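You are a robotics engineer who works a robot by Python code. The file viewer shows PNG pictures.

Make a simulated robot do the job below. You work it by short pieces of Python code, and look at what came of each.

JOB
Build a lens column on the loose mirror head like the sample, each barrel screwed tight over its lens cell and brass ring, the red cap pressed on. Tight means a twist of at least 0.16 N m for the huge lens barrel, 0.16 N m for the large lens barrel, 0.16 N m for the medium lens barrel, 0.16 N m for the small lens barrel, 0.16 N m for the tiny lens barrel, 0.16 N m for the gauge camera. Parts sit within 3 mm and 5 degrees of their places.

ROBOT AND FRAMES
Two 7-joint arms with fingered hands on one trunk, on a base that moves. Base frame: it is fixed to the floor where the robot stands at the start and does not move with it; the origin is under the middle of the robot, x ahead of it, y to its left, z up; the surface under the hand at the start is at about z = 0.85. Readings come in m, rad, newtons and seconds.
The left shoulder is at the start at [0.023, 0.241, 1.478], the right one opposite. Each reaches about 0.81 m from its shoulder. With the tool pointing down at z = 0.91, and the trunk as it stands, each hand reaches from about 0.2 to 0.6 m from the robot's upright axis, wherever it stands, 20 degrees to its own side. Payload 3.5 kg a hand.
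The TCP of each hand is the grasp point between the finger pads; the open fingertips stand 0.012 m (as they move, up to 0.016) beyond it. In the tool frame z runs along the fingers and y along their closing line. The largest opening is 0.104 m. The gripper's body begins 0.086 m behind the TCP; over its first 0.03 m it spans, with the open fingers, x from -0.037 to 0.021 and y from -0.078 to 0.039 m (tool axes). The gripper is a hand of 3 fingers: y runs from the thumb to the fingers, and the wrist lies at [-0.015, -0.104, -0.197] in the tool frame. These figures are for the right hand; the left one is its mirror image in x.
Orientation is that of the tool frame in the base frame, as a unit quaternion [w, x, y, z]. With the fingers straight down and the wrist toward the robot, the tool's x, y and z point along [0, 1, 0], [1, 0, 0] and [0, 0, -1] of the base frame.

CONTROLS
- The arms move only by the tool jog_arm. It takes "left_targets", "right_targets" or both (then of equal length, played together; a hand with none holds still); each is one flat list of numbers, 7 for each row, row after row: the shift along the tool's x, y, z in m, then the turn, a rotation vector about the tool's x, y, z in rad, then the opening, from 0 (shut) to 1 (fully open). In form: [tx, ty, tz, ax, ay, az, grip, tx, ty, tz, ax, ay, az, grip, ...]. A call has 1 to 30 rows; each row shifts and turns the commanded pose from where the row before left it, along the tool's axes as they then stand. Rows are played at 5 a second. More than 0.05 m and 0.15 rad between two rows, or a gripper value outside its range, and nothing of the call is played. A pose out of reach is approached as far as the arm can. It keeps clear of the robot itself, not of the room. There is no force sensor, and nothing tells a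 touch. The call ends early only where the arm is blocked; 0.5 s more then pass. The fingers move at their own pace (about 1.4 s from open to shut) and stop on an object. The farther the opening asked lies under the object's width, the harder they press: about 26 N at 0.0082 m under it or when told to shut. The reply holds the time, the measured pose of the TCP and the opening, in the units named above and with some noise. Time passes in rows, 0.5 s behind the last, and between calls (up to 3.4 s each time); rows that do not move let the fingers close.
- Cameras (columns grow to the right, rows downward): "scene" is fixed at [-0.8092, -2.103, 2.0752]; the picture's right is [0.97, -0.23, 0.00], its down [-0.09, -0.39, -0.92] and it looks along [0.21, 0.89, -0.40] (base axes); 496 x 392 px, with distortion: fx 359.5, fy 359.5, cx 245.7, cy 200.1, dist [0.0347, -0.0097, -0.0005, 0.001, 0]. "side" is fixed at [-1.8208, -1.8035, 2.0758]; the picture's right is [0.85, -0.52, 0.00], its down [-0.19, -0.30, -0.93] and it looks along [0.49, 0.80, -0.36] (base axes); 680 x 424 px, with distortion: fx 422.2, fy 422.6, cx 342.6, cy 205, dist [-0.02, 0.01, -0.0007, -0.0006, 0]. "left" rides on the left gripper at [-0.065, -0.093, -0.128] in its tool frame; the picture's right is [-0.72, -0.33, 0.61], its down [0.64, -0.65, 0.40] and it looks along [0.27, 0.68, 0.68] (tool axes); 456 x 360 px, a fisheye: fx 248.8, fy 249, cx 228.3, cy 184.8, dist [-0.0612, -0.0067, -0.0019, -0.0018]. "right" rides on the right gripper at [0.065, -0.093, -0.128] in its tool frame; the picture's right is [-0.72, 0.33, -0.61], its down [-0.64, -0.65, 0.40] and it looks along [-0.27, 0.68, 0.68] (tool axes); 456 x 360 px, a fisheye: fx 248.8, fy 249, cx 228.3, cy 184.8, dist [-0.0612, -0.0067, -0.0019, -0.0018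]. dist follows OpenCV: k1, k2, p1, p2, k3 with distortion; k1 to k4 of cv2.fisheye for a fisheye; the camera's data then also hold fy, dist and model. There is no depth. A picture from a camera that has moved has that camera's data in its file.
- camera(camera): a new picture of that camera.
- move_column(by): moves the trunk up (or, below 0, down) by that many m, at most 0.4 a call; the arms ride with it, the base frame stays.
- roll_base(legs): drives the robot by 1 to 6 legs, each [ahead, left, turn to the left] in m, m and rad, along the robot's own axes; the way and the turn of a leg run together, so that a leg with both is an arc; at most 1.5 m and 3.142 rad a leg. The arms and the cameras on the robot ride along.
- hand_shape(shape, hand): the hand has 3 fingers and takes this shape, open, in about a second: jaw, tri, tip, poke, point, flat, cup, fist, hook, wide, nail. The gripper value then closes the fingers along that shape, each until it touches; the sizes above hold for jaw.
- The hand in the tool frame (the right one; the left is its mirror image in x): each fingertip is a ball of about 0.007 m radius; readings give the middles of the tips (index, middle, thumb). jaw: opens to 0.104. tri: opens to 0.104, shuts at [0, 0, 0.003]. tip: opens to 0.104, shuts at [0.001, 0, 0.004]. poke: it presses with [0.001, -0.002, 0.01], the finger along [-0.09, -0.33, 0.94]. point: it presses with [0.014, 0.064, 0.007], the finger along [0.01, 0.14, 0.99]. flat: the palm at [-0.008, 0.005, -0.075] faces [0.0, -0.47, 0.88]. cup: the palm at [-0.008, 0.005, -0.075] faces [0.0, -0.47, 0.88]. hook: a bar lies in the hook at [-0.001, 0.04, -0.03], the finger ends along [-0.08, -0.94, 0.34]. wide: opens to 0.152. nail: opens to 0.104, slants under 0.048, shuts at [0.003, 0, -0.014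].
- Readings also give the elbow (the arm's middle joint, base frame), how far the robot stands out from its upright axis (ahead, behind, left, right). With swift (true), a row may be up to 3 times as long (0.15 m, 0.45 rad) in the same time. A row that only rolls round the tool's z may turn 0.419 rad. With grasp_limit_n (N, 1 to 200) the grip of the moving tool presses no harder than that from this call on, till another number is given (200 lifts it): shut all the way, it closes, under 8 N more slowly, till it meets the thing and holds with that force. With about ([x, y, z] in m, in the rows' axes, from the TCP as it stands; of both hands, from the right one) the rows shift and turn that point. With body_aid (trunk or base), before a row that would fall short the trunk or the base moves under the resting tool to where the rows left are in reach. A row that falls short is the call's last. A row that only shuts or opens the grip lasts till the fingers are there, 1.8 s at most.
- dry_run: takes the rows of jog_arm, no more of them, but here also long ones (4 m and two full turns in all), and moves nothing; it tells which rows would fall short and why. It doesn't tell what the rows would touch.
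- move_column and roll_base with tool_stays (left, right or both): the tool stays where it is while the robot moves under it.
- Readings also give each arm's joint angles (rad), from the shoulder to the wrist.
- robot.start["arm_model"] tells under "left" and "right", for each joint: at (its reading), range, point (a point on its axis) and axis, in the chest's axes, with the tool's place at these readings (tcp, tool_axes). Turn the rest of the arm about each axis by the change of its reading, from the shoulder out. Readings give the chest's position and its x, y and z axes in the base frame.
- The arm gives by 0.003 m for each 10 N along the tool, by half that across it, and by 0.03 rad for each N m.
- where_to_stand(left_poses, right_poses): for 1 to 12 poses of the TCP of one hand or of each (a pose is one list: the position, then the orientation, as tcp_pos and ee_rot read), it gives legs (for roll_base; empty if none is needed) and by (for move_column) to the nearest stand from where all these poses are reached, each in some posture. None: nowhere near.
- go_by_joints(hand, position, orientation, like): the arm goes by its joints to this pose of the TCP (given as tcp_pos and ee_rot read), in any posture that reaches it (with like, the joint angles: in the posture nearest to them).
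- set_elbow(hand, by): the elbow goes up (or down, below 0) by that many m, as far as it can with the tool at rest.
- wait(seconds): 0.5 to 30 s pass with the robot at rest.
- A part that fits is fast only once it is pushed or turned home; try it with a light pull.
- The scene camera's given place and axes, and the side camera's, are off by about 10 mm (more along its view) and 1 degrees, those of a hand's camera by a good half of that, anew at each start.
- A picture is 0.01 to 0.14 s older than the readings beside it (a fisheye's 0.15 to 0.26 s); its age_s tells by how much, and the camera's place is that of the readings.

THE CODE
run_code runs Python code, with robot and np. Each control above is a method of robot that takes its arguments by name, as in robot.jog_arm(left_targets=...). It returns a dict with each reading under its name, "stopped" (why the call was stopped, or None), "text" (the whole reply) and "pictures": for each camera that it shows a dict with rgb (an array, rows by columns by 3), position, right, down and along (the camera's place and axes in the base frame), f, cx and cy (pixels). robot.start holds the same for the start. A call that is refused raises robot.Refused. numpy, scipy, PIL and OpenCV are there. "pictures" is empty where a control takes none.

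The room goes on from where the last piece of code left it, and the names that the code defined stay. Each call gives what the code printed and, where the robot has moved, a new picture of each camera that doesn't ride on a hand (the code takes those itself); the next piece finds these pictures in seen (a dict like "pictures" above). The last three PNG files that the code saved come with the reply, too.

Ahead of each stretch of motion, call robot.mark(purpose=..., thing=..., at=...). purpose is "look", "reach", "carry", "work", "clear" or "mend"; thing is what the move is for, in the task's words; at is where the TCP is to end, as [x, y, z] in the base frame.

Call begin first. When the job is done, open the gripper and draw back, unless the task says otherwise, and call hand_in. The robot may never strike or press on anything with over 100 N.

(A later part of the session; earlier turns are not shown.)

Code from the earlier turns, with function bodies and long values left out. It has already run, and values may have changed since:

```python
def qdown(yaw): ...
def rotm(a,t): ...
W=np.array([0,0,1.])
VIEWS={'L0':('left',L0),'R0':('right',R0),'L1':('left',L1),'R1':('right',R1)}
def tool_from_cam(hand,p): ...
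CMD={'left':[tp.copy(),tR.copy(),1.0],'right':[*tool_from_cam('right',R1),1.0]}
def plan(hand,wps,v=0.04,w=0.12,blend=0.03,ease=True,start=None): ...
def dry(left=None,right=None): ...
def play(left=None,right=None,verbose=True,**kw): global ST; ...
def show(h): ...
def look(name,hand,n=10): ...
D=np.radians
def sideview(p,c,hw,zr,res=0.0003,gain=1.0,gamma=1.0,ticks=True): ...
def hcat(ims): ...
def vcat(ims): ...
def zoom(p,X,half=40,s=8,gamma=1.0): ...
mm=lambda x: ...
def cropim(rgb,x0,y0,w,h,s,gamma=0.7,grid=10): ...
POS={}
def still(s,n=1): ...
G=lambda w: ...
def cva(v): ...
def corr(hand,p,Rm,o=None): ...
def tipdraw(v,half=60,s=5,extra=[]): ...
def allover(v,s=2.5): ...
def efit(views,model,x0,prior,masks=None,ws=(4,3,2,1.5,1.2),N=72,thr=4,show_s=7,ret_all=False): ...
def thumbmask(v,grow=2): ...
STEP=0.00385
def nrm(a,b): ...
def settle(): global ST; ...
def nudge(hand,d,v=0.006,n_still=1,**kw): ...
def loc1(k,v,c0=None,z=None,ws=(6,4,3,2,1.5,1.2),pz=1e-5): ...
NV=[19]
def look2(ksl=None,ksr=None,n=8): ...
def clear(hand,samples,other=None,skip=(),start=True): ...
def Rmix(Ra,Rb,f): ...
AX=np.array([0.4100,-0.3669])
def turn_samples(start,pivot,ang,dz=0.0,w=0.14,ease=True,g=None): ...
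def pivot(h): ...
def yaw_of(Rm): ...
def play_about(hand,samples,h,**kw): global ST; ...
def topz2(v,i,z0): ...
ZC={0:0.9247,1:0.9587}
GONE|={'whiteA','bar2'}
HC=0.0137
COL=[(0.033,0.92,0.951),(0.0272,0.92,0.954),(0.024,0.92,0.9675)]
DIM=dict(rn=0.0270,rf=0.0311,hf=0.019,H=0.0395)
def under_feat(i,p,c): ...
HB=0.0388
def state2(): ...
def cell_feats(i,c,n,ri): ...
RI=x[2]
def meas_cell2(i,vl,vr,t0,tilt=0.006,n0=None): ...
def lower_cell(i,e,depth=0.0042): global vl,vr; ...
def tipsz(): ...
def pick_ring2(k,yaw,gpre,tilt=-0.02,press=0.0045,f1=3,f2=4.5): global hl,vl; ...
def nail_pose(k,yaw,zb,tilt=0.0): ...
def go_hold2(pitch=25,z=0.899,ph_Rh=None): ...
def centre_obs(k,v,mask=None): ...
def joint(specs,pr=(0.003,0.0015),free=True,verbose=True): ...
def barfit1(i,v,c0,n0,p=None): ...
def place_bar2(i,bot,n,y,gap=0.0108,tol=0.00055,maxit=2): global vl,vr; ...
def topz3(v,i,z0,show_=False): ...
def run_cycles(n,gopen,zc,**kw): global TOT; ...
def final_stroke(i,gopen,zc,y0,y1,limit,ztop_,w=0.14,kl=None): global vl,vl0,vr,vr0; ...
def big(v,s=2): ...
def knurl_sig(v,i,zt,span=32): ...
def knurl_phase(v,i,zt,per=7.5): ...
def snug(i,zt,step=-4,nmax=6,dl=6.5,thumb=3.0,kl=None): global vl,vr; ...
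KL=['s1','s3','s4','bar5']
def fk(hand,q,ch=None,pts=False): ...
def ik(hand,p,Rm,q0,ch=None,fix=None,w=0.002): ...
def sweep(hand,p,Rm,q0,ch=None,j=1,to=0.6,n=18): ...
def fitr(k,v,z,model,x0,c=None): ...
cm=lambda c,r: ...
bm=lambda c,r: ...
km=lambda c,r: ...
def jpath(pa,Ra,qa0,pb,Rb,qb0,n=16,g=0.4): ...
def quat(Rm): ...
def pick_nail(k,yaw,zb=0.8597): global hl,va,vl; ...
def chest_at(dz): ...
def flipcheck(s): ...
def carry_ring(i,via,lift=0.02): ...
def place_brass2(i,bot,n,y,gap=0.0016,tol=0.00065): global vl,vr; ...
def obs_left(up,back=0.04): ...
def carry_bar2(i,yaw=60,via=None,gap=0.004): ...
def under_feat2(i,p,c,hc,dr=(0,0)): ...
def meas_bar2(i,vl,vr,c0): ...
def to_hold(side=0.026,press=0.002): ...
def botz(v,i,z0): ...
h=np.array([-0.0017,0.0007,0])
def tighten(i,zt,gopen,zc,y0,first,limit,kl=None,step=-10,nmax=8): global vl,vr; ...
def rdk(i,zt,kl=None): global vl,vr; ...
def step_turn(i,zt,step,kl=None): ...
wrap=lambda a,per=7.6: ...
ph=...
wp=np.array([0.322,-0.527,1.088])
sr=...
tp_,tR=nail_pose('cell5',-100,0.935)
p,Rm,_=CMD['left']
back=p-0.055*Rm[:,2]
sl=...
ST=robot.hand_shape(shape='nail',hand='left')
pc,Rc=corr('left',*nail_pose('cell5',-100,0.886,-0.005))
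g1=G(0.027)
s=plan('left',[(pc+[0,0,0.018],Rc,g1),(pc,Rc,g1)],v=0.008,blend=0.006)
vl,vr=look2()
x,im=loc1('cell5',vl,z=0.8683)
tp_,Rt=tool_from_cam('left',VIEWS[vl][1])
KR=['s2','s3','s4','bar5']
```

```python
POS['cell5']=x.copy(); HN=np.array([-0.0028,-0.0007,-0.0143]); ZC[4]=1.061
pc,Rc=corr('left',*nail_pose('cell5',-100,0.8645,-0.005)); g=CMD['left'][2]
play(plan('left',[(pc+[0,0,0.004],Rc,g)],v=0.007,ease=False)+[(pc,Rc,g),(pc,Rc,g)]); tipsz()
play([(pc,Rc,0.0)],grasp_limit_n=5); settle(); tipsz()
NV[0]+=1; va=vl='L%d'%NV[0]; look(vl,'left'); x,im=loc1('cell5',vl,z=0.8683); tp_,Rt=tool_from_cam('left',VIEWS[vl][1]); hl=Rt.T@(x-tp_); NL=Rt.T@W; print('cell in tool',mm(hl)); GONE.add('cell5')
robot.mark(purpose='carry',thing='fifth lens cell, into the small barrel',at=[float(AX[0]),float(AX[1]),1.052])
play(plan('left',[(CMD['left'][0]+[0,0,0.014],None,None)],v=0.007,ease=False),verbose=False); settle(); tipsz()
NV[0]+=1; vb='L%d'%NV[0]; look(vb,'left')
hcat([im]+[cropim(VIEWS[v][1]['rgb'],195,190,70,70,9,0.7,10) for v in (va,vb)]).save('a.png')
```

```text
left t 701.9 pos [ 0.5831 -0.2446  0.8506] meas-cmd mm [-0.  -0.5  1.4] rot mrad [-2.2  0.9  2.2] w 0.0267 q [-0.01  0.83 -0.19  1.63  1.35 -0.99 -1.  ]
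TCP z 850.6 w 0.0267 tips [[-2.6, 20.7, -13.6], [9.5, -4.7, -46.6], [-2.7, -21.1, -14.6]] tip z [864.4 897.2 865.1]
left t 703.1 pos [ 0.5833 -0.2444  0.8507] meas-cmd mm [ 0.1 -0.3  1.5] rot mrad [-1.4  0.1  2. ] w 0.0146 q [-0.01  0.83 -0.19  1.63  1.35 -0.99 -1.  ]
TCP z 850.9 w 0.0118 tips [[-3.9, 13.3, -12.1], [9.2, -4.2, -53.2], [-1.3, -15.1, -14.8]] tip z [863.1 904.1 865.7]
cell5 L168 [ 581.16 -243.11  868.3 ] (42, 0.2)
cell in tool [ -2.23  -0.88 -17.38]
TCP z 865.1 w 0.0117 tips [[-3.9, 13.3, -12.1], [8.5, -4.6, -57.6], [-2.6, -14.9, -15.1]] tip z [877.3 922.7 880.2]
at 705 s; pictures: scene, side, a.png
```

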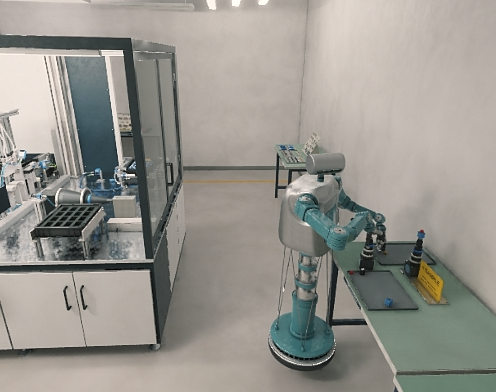

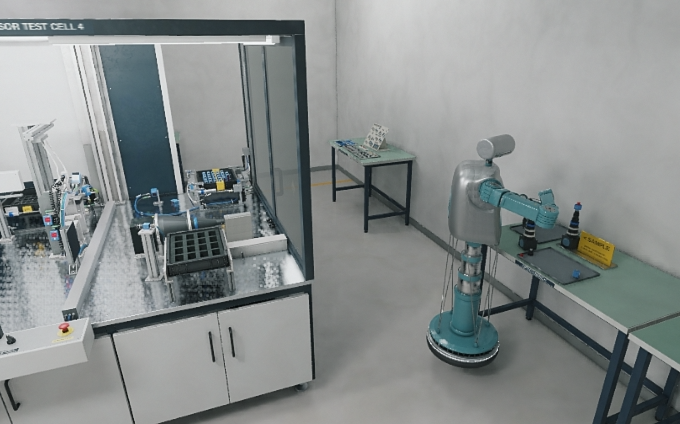

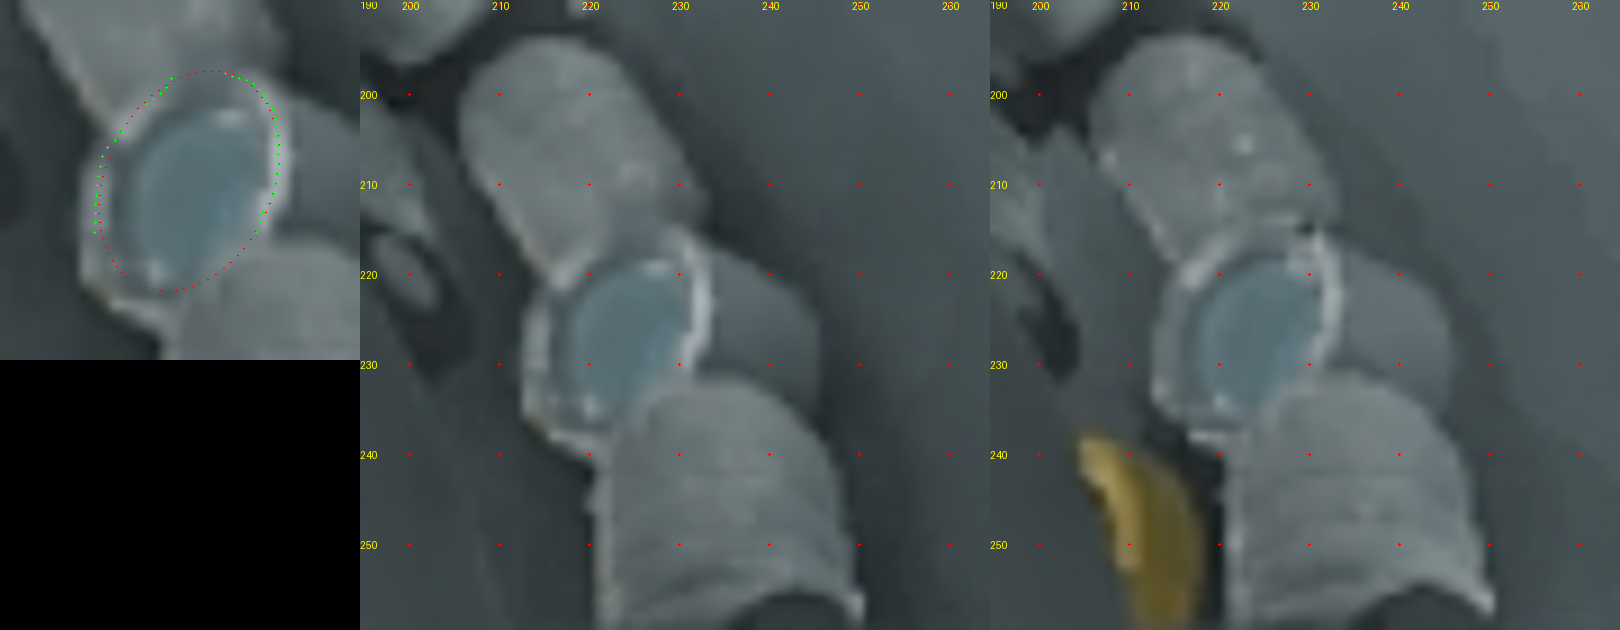

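```python
def carry_nail(ztop_,tilt=-0.005):
    p=CMD['left'][0]; Rw=qdown(D(-115))@rotm([1,0,0],tilt); tc=np.r_[AX,ztop_]-Rw@hl-[0.0,-0.0005,0.0007]; zs=tc[2]+0.018; y0=yaw_of(CMD['left'][1])
    s=plan('left',[(p+[0,-0.004,0.02],None,None),(np.array([0.545,-0.34,0.95]),qdown(D(y0*0.7-115*0.3)),None),(np.r_[0.475,-0.372,zs],qdown(D(y0*0.3-115*0.7)),None),(np.r_[tc[:2],zs],Rw,None),(tc+[0,0,0.004],Rw,None)],v=0.03,blend=0.03); s=s+[(tc,Rw,0.0)]
    clear('left',[(a+[0,0,0.015],b,c) for a,b,c in s],[CMD['right']],start=False); dry(s); flipcheck(s); print([(round(np.hypot(*(q[0][:2]-AX))*1e3),round(q[0][2]*1e3)) for q in s]); return s
s=carry_nail(ZC[4]+0.004+HC)
play(still(s,1),verbose=False); settle(); show('left'); tipsz()
vl,vr=look2(); joint([(vl,KL),(vr,KR)])
bot,n,y=meas_cell2(5,vl,vr,np.r_[AX,ZC[4]],tilt=0.02)
hcat([cropim(VIEWS[vl][1]['rgb'],195,190,70,70,9,0.7,10),zoom(cva(vr),np.r_[AX,1.07],22,14,.7)]).save('b.png')
```

```text
left rows 15 wrist 0.283..0.416 column 3@14 brass5 22@0 tray 27@0
dry every row is in reach
flip dist [28, 29, 32, 35, 39, 40, 40, 41, 42, 44, 46, 49, 53, 54, 54] q end [ 0.51  0.66 -0.5   2.31  1.14 -1.54 -0.18]
[(216, 878), (200, 897), (181, 913), (163, 929), (148, 946), (133, 967), (119, 991), (105, 1016), (91, 1040), (76, 1064), (55, 1077), (28, 1079), (3, 1075), (2, 1065), (2, 1061)]
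left t 708.8 pos [ 0.4063 -0.3732  1.0623] meas-cmd mm [-1.1  0.2  1.6] rot mrad [-1.5  4.1  3. ] w 0.0118 q [ 0.52  0.67 -0.5   2.31  1.14 -1.53 -0.17]
TCP z 1062.3 w 0.0118 tips [[-3.9, 13.3, -12.1], [9.1, -3.0, -57.6], [-4.1, -14.7, -14.8]] tip z [1074.5 1119.8 1076.9]
head [ 406.02 -371.83] -27.82 adj [[-0.0, -0.7, 0.7, 0.9, -0.8, -0.4], [0.9, 0.9, 0.3, -0.2, 0.3, 0.3]] outliers []
cell5 by tool [ 405.74 -372.15 1079.23] top [ 406.09 -371.53 1079.78] tilt [2.71 1.25] sd [ 0.14  0.14  0.14 16.16 15.6 ] (107, 0.08) | collar [ 405.99 -371.36 1061.3 ] (99, 0.14) -AX [-0.04  0.46] | bottom-collar [ 0.07 -0.19  4.78]
at 709 s; pictures: scene, side, a.png, b.png
```

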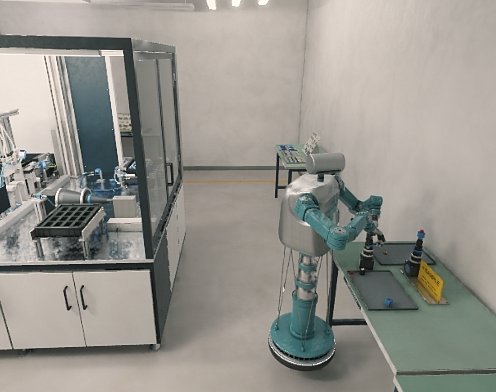

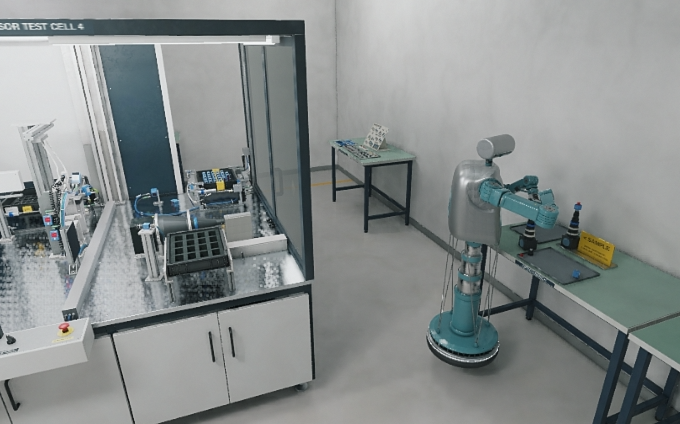

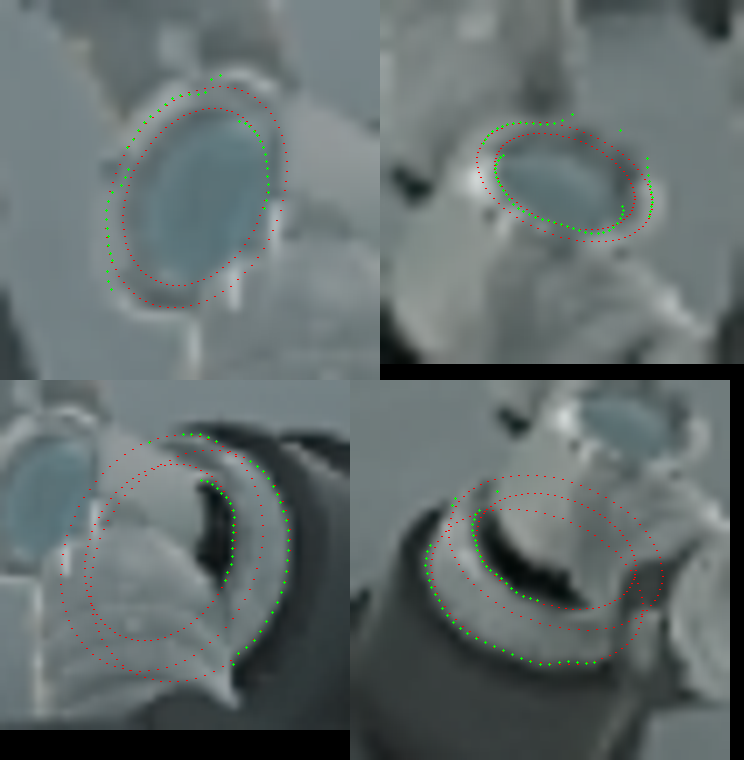

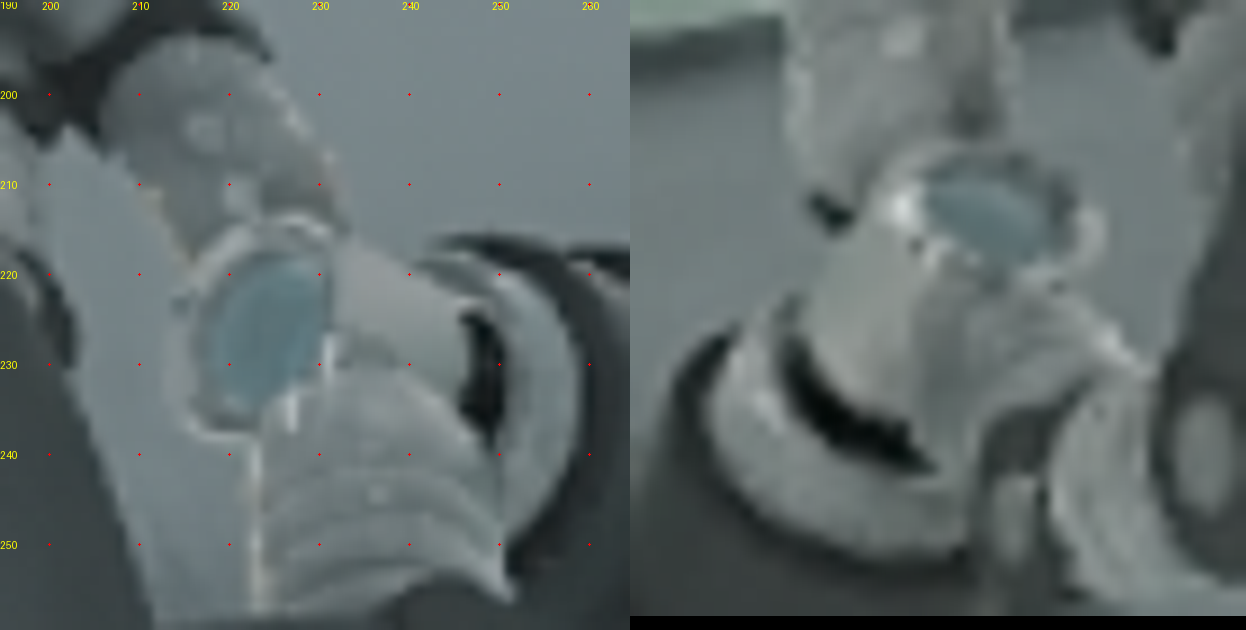

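```python
nudge('left',[0,0.0001,-0.0034],v=0.002); settle()
vl,vr=look2(); joint([(vl,KL),(vr,KR)],verbose=False); bot,n,y=meas_cell2(5,vl,vr,np.r_[AX,ZC[4]],tilt=0.02); e=bot-y
if np.hypot(*e[:2])<0.0009:
    bot,n,y=lower_cell(5,np.r_[0.6*e[:2],e[2]],depth=0.0038)
hcat([cropim(VIEWS[vl][1]['rgb'],195,190,70,70,9,0.7,10),zoom(cva(vr),np.r_[AX,1.065],22,14,.7)]).save('b.png')
```

```text
cell5 by tool [ 405.45 -372.16 1075.73] top [ 405.84 -371.48 1076.32] tilt [-34.01  -5.15] sd [ 0.16  0.17  0.16 29.18 19.3 ] (102, 0.13) | collar [ 405.49 -371.39 1061.32] (72, 0.2) -AX [-0.41  0.5 ] | bottom-collar [ 0.82 -0.02  1.31]
left t 711.8 pos [ 0.4063 -0.3744  1.0549] meas-cmd mm [-0.5 -1.2  2.8] rot mrad [-4.3  4.   2.7] w 0.0128 q [ 0.5   0.67 -0.51  2.31  1.13 -1.51 -0.19]
cell5 by tool [ 405.61 -372.13 1071.65] top [ 406.64 -371.01 1072.81] tilt [ 8.17 -0.98] sd [ 0.15  0.15  0.15  8.32 10.47] (117, 0.14) | collar [ 405.81 -371.24 1060.95] (51, 0.16) -AX [-0.1   0.63] | bottom-collar [ 0.72  0.25 -1.84]
at 712 s; pictures: scene, side, a.png, b.png
```

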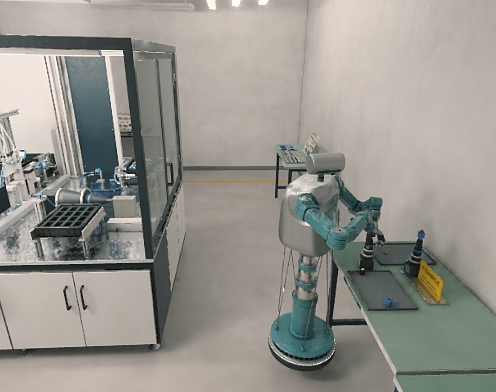

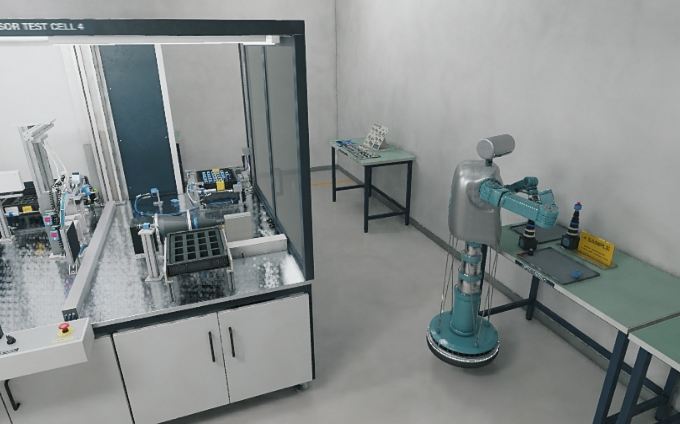

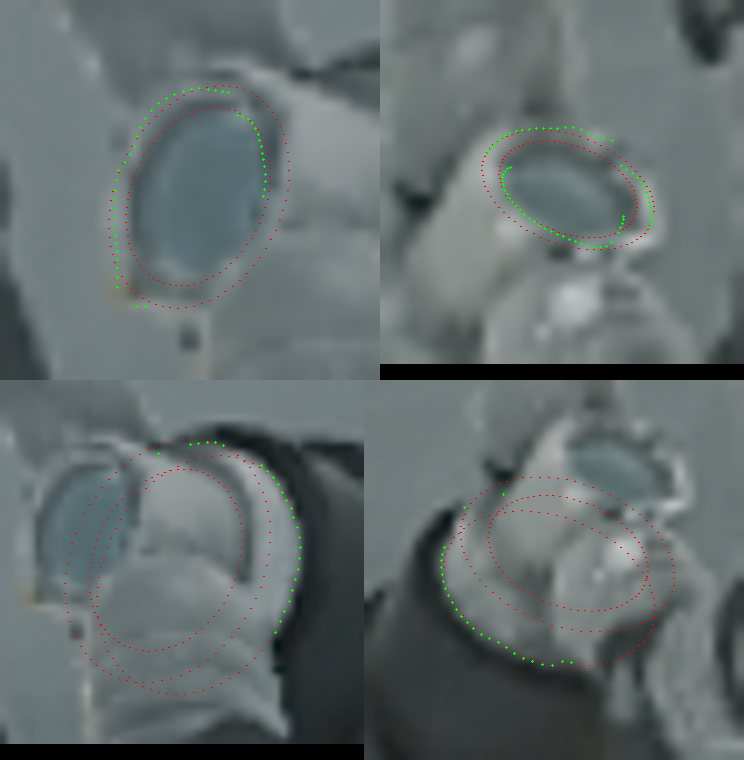

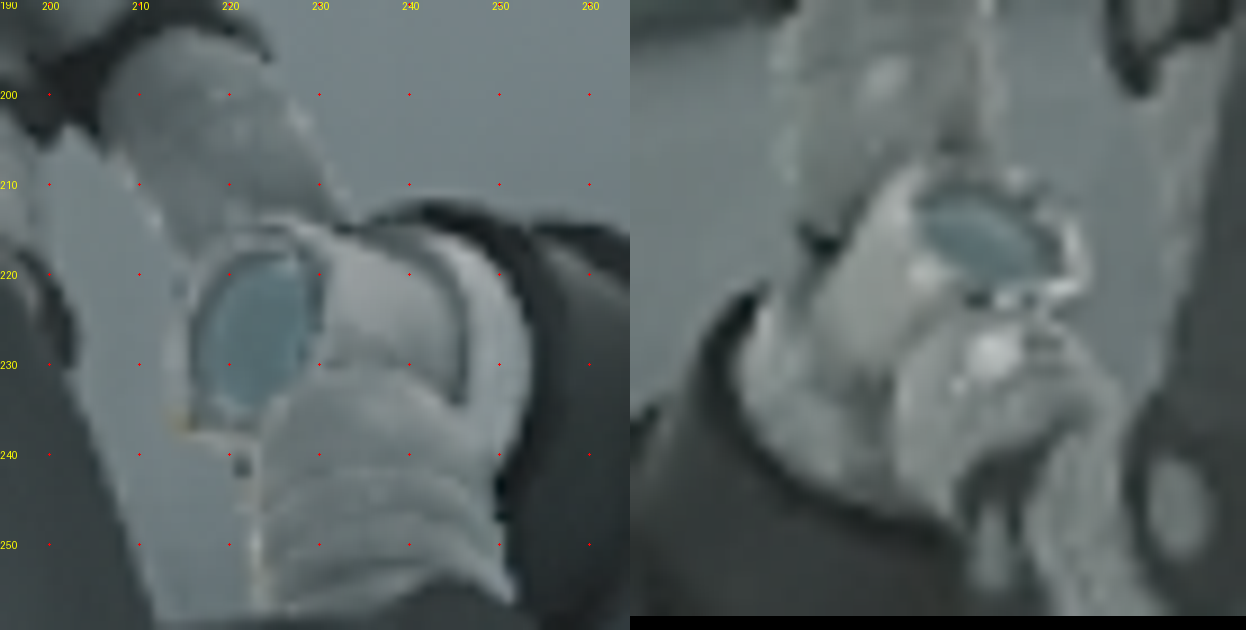

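```python
import inspect
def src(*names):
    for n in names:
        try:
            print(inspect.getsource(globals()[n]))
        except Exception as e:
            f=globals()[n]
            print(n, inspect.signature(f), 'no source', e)
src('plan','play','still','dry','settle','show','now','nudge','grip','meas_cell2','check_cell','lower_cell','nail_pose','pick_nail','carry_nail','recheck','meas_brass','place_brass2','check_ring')
```

```text
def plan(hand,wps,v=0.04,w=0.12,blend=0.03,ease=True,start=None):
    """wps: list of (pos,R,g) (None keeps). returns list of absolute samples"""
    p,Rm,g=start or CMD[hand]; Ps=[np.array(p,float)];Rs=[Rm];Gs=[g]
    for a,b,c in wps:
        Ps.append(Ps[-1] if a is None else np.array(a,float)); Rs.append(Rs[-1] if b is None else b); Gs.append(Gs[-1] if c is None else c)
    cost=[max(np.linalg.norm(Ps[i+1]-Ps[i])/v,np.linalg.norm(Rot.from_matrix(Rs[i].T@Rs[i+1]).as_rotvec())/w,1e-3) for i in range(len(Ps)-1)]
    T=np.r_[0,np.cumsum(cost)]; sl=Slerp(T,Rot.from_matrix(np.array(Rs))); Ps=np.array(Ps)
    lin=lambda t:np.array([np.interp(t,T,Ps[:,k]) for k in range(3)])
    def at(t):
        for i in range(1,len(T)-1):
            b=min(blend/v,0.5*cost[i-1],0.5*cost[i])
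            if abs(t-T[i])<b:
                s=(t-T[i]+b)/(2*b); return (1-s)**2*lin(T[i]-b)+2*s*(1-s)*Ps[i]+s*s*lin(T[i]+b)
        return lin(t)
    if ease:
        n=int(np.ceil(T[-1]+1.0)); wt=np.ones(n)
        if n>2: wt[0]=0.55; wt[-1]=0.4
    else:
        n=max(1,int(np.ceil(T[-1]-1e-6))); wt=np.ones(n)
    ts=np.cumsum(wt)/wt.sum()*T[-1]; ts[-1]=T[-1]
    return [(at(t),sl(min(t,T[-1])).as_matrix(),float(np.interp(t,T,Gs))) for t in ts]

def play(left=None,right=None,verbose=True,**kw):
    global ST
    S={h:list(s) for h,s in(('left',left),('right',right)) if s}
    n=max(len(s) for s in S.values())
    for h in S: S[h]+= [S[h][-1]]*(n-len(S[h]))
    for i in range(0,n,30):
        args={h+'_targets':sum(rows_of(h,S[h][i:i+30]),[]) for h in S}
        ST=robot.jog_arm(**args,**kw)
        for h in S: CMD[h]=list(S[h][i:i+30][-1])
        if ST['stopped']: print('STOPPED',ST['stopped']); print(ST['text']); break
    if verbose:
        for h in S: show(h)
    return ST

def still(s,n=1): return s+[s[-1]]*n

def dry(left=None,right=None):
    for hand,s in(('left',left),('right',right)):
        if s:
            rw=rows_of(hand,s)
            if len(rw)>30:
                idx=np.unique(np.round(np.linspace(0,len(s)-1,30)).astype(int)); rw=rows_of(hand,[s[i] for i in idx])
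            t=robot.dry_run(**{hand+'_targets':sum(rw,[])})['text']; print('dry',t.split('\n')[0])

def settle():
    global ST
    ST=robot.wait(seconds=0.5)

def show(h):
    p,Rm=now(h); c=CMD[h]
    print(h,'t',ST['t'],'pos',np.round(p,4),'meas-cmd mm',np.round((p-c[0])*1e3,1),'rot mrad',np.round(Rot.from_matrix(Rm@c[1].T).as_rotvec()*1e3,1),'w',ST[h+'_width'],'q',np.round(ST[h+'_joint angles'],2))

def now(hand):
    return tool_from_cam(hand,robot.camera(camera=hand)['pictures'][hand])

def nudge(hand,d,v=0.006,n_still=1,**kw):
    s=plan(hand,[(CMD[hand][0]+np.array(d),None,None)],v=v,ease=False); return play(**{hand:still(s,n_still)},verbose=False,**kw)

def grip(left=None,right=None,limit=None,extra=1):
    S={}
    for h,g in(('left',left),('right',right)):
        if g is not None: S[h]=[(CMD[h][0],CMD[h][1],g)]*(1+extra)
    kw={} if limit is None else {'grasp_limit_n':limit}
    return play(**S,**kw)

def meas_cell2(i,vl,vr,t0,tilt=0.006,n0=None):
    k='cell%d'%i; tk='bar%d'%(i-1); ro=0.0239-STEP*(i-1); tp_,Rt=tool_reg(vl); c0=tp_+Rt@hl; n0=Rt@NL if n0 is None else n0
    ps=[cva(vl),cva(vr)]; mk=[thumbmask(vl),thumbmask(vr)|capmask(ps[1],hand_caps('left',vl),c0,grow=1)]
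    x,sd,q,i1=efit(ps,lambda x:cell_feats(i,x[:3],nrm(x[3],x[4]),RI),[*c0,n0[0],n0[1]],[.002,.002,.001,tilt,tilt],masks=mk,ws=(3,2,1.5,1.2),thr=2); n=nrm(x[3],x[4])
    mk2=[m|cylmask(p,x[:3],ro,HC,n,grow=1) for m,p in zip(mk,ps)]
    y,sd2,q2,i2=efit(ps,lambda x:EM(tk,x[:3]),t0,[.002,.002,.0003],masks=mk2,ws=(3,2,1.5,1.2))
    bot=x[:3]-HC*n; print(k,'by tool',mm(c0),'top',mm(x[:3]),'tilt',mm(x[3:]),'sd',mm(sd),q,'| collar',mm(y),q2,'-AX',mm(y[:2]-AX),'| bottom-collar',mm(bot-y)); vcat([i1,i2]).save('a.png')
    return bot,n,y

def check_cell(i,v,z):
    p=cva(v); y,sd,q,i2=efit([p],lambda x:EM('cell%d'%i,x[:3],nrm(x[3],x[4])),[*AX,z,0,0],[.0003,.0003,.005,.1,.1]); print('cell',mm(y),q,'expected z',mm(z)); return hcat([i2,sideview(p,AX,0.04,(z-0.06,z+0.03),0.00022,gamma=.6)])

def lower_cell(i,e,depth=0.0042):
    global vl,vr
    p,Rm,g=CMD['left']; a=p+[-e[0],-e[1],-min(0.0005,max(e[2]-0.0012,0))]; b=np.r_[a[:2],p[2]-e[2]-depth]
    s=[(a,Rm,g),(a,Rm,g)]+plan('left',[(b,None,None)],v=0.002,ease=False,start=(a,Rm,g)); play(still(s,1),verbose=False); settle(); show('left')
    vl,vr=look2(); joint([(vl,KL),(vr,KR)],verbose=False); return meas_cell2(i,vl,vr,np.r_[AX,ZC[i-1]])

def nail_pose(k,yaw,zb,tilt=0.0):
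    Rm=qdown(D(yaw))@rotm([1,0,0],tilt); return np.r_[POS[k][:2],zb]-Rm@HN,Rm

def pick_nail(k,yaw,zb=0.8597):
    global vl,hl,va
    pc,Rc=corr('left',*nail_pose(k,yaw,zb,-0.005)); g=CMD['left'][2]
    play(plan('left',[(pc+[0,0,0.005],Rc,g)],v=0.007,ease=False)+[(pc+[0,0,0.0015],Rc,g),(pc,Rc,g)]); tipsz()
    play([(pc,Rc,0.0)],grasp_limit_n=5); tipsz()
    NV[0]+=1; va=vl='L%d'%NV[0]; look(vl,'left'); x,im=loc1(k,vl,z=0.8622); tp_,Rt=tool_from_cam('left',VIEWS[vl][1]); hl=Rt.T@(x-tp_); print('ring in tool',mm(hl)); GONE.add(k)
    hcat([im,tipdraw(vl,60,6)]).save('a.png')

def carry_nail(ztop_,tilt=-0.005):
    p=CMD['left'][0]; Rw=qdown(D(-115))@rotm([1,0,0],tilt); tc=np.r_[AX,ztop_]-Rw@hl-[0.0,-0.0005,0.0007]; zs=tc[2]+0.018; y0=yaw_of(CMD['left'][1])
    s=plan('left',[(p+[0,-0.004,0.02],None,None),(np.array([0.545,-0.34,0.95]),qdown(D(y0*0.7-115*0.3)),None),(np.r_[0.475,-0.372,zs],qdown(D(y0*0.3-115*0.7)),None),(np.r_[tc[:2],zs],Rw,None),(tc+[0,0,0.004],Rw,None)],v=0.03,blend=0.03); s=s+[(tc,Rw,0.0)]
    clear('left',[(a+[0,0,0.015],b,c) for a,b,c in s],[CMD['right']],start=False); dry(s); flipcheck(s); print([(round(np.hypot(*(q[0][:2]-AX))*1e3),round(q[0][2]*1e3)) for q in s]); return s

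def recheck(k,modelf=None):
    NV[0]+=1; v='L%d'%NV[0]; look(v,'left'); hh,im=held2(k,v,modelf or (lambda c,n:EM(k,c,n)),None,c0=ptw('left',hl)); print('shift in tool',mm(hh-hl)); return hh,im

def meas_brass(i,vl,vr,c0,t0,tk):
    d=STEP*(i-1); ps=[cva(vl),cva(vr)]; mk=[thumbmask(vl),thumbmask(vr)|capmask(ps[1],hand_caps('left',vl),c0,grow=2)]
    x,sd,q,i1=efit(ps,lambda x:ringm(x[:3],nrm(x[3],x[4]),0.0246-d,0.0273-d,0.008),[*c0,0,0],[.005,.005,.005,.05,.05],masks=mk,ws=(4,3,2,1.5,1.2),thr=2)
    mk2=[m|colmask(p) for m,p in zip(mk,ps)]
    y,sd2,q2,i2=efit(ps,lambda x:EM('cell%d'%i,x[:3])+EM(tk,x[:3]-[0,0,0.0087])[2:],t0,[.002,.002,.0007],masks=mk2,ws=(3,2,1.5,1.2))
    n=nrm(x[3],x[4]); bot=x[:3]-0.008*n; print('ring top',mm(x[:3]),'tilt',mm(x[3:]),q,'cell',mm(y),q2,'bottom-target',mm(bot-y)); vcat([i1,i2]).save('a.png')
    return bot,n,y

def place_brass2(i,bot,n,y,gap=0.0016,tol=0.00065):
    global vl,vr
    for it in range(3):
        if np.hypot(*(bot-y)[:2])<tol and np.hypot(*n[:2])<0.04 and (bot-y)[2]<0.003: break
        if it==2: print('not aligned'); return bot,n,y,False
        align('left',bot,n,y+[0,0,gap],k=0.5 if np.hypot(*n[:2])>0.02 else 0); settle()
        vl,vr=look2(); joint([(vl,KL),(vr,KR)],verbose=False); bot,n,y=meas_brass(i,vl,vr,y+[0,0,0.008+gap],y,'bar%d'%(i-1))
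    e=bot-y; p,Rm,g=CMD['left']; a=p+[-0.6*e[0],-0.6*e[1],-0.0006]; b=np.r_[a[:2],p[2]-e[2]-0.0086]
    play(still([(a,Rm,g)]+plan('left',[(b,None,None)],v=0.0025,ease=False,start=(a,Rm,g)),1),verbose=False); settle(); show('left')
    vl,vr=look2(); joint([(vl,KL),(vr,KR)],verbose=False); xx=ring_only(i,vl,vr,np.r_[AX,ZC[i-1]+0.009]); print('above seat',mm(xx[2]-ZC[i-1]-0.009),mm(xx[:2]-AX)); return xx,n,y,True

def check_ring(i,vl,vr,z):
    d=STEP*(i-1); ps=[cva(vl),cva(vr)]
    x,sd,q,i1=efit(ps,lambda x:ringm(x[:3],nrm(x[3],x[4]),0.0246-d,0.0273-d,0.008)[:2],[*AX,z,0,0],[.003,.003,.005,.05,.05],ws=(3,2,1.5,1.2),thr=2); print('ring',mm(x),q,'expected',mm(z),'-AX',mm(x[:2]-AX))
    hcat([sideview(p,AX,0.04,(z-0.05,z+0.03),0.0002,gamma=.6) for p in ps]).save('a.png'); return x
at 712 s; pictures: none, as the robot has not moved
```

```python
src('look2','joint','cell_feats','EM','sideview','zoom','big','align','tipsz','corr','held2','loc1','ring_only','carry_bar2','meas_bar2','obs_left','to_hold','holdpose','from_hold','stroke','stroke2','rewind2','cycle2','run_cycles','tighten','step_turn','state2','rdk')
vl,vr=look2(); print(vl,vr)
joint([(vl,KL),(vr,KR)],verbose=False)
ims=[sideview(cva(v),AX,0.025,(1.045,1.09),0.0001,gamma=.6) for v in (vl,vr)]
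hcat(ims).save('a.png'); print(CMD, POS)
```

```text
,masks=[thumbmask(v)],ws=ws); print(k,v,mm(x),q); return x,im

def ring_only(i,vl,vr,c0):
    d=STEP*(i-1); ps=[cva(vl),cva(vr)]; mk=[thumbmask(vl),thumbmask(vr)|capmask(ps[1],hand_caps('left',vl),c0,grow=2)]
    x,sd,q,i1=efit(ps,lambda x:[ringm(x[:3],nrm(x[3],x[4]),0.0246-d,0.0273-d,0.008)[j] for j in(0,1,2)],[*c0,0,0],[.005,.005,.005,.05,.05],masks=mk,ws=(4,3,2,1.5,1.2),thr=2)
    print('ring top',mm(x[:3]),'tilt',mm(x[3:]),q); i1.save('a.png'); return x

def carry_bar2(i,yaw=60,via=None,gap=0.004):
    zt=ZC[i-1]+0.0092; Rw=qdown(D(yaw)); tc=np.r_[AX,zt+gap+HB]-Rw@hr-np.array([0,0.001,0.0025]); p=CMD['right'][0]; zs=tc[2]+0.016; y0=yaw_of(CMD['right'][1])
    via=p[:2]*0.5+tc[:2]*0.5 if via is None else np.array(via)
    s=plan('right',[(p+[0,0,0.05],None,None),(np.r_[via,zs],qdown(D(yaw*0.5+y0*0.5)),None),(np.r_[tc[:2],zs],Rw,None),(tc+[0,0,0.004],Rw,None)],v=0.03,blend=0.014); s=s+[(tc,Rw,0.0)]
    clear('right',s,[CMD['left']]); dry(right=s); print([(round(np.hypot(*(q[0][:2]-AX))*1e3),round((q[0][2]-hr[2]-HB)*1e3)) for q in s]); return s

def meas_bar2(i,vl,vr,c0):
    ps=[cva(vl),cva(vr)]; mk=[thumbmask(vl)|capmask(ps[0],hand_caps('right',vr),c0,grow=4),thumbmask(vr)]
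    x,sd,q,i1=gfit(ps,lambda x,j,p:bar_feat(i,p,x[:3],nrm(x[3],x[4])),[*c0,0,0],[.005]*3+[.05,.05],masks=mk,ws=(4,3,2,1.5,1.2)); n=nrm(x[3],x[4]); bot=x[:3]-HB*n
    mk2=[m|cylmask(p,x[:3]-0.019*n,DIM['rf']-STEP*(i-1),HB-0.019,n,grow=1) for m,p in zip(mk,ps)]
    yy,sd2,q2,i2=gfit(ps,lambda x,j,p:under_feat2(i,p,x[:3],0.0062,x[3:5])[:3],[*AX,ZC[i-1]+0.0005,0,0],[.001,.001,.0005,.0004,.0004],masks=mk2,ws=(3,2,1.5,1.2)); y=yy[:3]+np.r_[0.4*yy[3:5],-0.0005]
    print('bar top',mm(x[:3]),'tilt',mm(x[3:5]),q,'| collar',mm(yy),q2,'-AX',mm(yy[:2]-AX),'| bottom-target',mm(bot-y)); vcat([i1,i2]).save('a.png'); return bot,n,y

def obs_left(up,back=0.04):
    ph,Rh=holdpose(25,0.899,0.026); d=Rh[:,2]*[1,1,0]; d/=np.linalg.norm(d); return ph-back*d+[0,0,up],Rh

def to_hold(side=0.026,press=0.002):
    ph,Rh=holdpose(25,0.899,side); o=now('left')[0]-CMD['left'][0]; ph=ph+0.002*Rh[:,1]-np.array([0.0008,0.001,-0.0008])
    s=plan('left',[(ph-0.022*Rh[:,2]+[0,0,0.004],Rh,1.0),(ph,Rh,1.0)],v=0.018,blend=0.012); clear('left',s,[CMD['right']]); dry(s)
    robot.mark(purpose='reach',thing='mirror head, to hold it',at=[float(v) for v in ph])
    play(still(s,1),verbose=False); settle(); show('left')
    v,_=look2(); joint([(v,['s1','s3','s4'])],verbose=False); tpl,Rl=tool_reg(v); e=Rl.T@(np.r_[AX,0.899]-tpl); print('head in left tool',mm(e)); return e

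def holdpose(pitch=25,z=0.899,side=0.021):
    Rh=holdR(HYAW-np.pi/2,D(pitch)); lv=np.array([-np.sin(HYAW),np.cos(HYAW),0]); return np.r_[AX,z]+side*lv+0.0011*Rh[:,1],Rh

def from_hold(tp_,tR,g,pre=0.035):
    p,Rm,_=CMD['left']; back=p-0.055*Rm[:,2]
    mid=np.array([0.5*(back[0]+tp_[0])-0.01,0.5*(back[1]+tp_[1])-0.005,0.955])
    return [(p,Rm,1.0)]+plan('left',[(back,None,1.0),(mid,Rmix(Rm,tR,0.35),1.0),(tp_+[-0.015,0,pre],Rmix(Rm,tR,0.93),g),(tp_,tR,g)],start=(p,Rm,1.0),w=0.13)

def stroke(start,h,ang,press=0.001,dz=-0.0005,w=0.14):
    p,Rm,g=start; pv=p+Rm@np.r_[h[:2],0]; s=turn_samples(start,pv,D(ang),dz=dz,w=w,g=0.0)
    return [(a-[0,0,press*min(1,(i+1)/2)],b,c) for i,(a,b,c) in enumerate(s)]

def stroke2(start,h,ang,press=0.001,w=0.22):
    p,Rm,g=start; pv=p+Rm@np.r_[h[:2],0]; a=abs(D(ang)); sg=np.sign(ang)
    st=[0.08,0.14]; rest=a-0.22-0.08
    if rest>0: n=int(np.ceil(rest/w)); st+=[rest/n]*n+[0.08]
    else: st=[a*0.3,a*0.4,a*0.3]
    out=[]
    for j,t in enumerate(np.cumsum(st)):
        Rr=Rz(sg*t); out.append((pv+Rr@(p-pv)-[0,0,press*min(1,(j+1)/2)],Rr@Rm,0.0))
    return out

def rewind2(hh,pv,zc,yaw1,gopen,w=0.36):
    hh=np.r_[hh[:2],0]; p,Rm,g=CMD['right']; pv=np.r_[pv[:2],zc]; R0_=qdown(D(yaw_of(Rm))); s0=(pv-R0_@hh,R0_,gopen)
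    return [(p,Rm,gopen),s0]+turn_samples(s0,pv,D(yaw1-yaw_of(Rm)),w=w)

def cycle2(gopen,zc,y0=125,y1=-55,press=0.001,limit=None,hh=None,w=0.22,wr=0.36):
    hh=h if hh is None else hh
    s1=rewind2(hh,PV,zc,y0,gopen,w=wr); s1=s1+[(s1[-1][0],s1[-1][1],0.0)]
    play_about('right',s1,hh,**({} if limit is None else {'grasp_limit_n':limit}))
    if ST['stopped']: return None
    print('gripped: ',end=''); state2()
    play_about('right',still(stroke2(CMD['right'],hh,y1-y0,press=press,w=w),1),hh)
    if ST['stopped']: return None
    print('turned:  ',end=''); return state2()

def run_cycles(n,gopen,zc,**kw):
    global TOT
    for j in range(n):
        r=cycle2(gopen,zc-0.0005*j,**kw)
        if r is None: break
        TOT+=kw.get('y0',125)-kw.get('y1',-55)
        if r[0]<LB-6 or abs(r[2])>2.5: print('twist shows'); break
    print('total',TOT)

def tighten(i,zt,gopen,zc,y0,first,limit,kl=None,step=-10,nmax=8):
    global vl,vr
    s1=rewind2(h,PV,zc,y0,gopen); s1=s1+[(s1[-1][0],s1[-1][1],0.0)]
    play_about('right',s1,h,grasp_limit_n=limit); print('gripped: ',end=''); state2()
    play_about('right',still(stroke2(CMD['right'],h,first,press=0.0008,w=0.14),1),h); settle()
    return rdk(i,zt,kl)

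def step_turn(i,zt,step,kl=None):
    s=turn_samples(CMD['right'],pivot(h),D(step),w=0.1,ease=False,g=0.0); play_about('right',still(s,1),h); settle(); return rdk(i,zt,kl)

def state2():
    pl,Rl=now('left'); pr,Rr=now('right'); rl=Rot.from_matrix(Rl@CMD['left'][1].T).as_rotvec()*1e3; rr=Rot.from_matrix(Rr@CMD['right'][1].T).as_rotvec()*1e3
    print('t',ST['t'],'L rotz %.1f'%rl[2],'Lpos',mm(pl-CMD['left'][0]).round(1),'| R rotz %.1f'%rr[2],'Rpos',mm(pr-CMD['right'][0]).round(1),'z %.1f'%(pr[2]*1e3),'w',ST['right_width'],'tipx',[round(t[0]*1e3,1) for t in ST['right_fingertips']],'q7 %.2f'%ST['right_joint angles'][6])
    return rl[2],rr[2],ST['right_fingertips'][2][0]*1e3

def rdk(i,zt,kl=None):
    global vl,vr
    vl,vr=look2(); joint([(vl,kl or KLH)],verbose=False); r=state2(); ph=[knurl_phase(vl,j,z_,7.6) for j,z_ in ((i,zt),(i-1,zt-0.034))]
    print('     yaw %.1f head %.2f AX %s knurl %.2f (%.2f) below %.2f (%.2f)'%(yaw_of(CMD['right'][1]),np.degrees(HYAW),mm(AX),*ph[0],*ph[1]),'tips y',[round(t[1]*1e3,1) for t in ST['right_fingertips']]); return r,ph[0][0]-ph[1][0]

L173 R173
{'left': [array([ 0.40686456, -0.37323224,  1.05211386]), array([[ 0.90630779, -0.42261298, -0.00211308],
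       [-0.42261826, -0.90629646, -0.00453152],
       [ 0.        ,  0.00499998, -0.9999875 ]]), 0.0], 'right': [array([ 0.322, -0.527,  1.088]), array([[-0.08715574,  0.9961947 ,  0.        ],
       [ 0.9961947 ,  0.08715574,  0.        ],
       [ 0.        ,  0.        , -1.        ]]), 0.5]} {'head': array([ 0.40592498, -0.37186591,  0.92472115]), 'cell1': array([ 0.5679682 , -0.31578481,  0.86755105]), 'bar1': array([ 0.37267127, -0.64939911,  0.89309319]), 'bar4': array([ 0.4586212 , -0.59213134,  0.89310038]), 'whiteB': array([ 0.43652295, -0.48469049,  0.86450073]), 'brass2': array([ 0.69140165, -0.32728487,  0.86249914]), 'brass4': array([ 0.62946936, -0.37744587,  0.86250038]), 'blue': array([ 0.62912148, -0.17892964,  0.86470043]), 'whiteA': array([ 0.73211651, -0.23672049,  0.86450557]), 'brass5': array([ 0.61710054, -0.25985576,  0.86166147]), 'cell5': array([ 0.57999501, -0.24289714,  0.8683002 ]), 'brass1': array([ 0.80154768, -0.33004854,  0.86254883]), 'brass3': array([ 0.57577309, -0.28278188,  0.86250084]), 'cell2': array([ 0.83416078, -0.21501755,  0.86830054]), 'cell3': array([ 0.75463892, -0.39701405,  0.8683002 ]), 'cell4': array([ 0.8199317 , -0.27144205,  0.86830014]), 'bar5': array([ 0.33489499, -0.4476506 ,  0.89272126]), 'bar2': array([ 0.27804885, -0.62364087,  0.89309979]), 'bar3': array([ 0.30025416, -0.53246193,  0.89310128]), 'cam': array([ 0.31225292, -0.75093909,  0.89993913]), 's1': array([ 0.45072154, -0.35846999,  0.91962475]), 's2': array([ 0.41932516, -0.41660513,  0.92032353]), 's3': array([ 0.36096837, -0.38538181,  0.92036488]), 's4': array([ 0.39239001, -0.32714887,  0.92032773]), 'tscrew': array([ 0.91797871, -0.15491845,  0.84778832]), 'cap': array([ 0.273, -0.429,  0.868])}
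at 712 s; pictures: a.png
```

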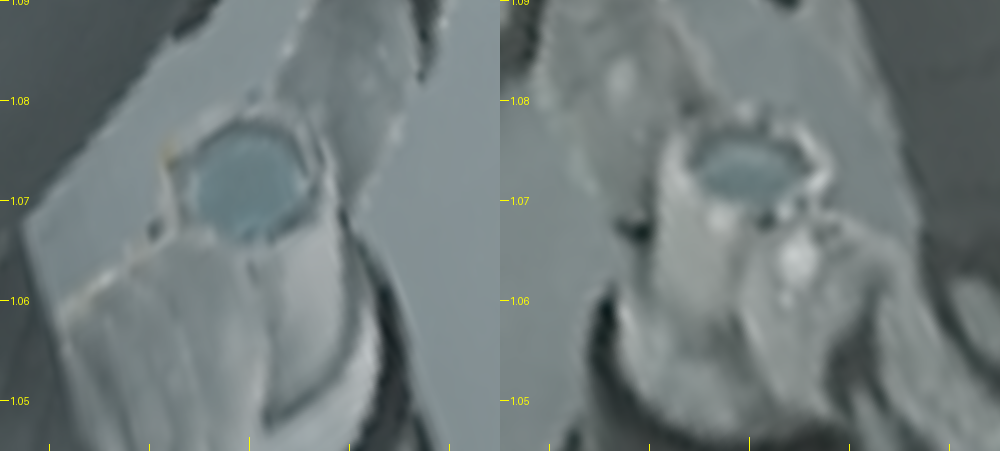

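```python
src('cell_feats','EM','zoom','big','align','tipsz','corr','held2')
print(HC,RI,STEP,hl,NL,HN,HB,DIM)
bot,n,y=meas_cell2(5,vl,vr,np.r_[AX,ZC[4]],tilt=0.1)
print(ST['left_fingertips'],ST['left_width'])
```

```text
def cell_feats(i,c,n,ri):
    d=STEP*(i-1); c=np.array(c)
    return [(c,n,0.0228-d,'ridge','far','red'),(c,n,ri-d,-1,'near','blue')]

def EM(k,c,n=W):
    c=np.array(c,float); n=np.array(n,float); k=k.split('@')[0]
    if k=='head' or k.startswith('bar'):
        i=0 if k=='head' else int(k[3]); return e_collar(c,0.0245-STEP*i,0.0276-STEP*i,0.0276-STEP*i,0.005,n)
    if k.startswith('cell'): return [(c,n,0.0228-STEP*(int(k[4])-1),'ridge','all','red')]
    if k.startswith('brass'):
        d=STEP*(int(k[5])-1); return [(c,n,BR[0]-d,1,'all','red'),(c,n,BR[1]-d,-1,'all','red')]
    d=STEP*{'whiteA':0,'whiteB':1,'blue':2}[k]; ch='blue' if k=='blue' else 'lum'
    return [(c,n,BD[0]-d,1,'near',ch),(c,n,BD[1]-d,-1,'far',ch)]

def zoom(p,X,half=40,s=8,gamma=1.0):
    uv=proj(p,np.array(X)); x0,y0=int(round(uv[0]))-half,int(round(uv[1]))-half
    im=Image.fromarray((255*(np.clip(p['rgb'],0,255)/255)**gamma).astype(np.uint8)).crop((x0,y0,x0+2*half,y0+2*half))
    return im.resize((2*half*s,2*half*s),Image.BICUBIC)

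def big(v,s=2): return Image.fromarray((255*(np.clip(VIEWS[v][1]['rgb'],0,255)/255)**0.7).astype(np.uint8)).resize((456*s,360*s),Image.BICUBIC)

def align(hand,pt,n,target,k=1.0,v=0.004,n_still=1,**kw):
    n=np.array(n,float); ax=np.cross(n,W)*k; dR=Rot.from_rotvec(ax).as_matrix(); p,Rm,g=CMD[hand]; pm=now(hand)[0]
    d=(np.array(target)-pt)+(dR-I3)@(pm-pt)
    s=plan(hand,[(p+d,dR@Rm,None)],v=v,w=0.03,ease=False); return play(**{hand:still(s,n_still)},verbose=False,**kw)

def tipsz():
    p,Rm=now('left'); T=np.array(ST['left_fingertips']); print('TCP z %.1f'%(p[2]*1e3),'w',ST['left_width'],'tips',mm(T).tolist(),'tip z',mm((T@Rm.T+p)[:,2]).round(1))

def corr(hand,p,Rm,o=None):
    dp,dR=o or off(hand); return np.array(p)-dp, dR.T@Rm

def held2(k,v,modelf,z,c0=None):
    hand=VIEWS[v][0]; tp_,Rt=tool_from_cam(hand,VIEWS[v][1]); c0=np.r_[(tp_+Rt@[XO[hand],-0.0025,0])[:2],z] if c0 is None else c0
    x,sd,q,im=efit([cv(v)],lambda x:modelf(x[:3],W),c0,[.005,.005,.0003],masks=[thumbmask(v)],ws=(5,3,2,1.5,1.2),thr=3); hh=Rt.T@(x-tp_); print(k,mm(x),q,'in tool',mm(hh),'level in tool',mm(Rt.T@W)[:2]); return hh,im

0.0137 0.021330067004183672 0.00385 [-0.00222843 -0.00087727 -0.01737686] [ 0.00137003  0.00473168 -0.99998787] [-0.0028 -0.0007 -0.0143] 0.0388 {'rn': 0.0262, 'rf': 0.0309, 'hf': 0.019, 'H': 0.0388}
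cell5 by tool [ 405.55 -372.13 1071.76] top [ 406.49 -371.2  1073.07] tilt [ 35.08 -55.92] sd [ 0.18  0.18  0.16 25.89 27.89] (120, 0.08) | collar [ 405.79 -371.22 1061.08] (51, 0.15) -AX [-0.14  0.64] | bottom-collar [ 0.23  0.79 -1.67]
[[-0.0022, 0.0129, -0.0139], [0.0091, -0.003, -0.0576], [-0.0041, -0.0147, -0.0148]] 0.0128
at 712 s; pictures: a.png
```

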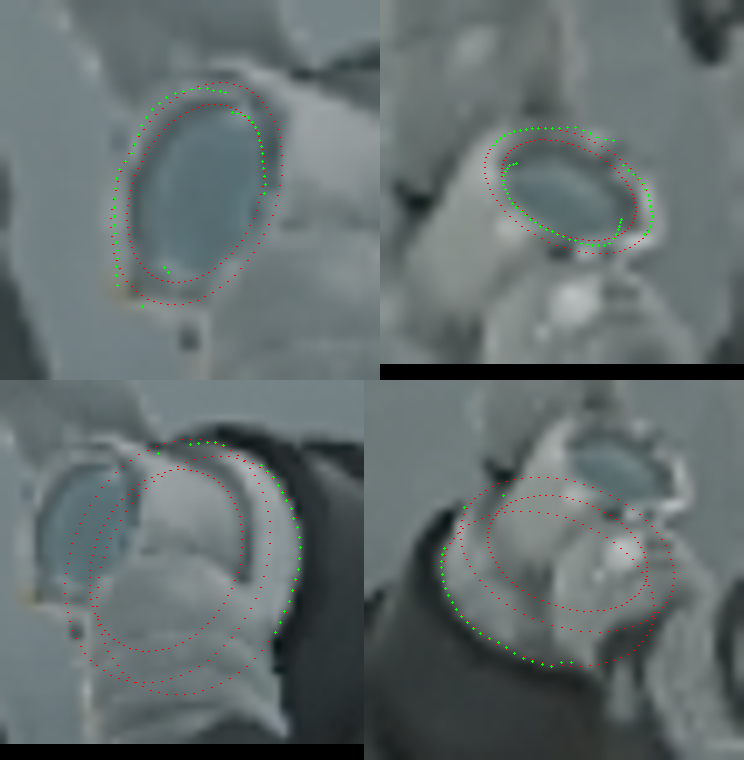

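```python
robot.mark(purpose='clear',thing='tiny lens cell',at=[float(v) for v in CMD['left'][0]+[0,0,0.002]])
print(G(0.026))
p,Rm,g=CMD['left']
play([(p+[0,0,0.0004],Rm,G(0.027)),(p+[0,0,0.0008],Rm,G(0.027)),(p+[0,0,0.002],Rm,G(0.027))]); settle()
vl,vr=look2(); joint([(vl,KL),(vr,KR)],verbose=False)
ps=[cva(vl),cva(vr)]
x,sd,q,i1=efit(ps,lambda x:cell_feats(5,x[:3],nrm(x[3],x[4]),RI),[*AX,ZC[4]+0.0087,0,0],[.002,.002,.003,.1,.1],masks=[thumbmask(vl),thumbmask(vr)],ws=(3,2,1.5,1.2),thr=2)
print(mm(x),mm(sd),q,'expected',mm(ZC[4]+0.0087),mm(AX))
vcat([i1,hcat([sideview(cva(v),AX,0.025,(1.045,1.09),0.00012,gamma=.6) for v in (vl,vr)])]).save('a.png')
```

```text
0.25
left t 713.7 pos [ 0.4053 -0.3747  1.056 ] meas-cmd mm [-1.5 -1.4  1.9] rot mrad [-2.3  2.8  3.2] w 0.0294 q [ 0.5   0.67 -0.51  2.31  1.13 -1.52 -0.18]
[ 404.63 -371.59 1071.31  -77.76   26.44] [ 0.13  0.18  0.17 33.59 28.07] (125, 0.19) expected 1069.7 [ 405.95 -371.87]
at 714 s; pictures: scene, side, a.png
```

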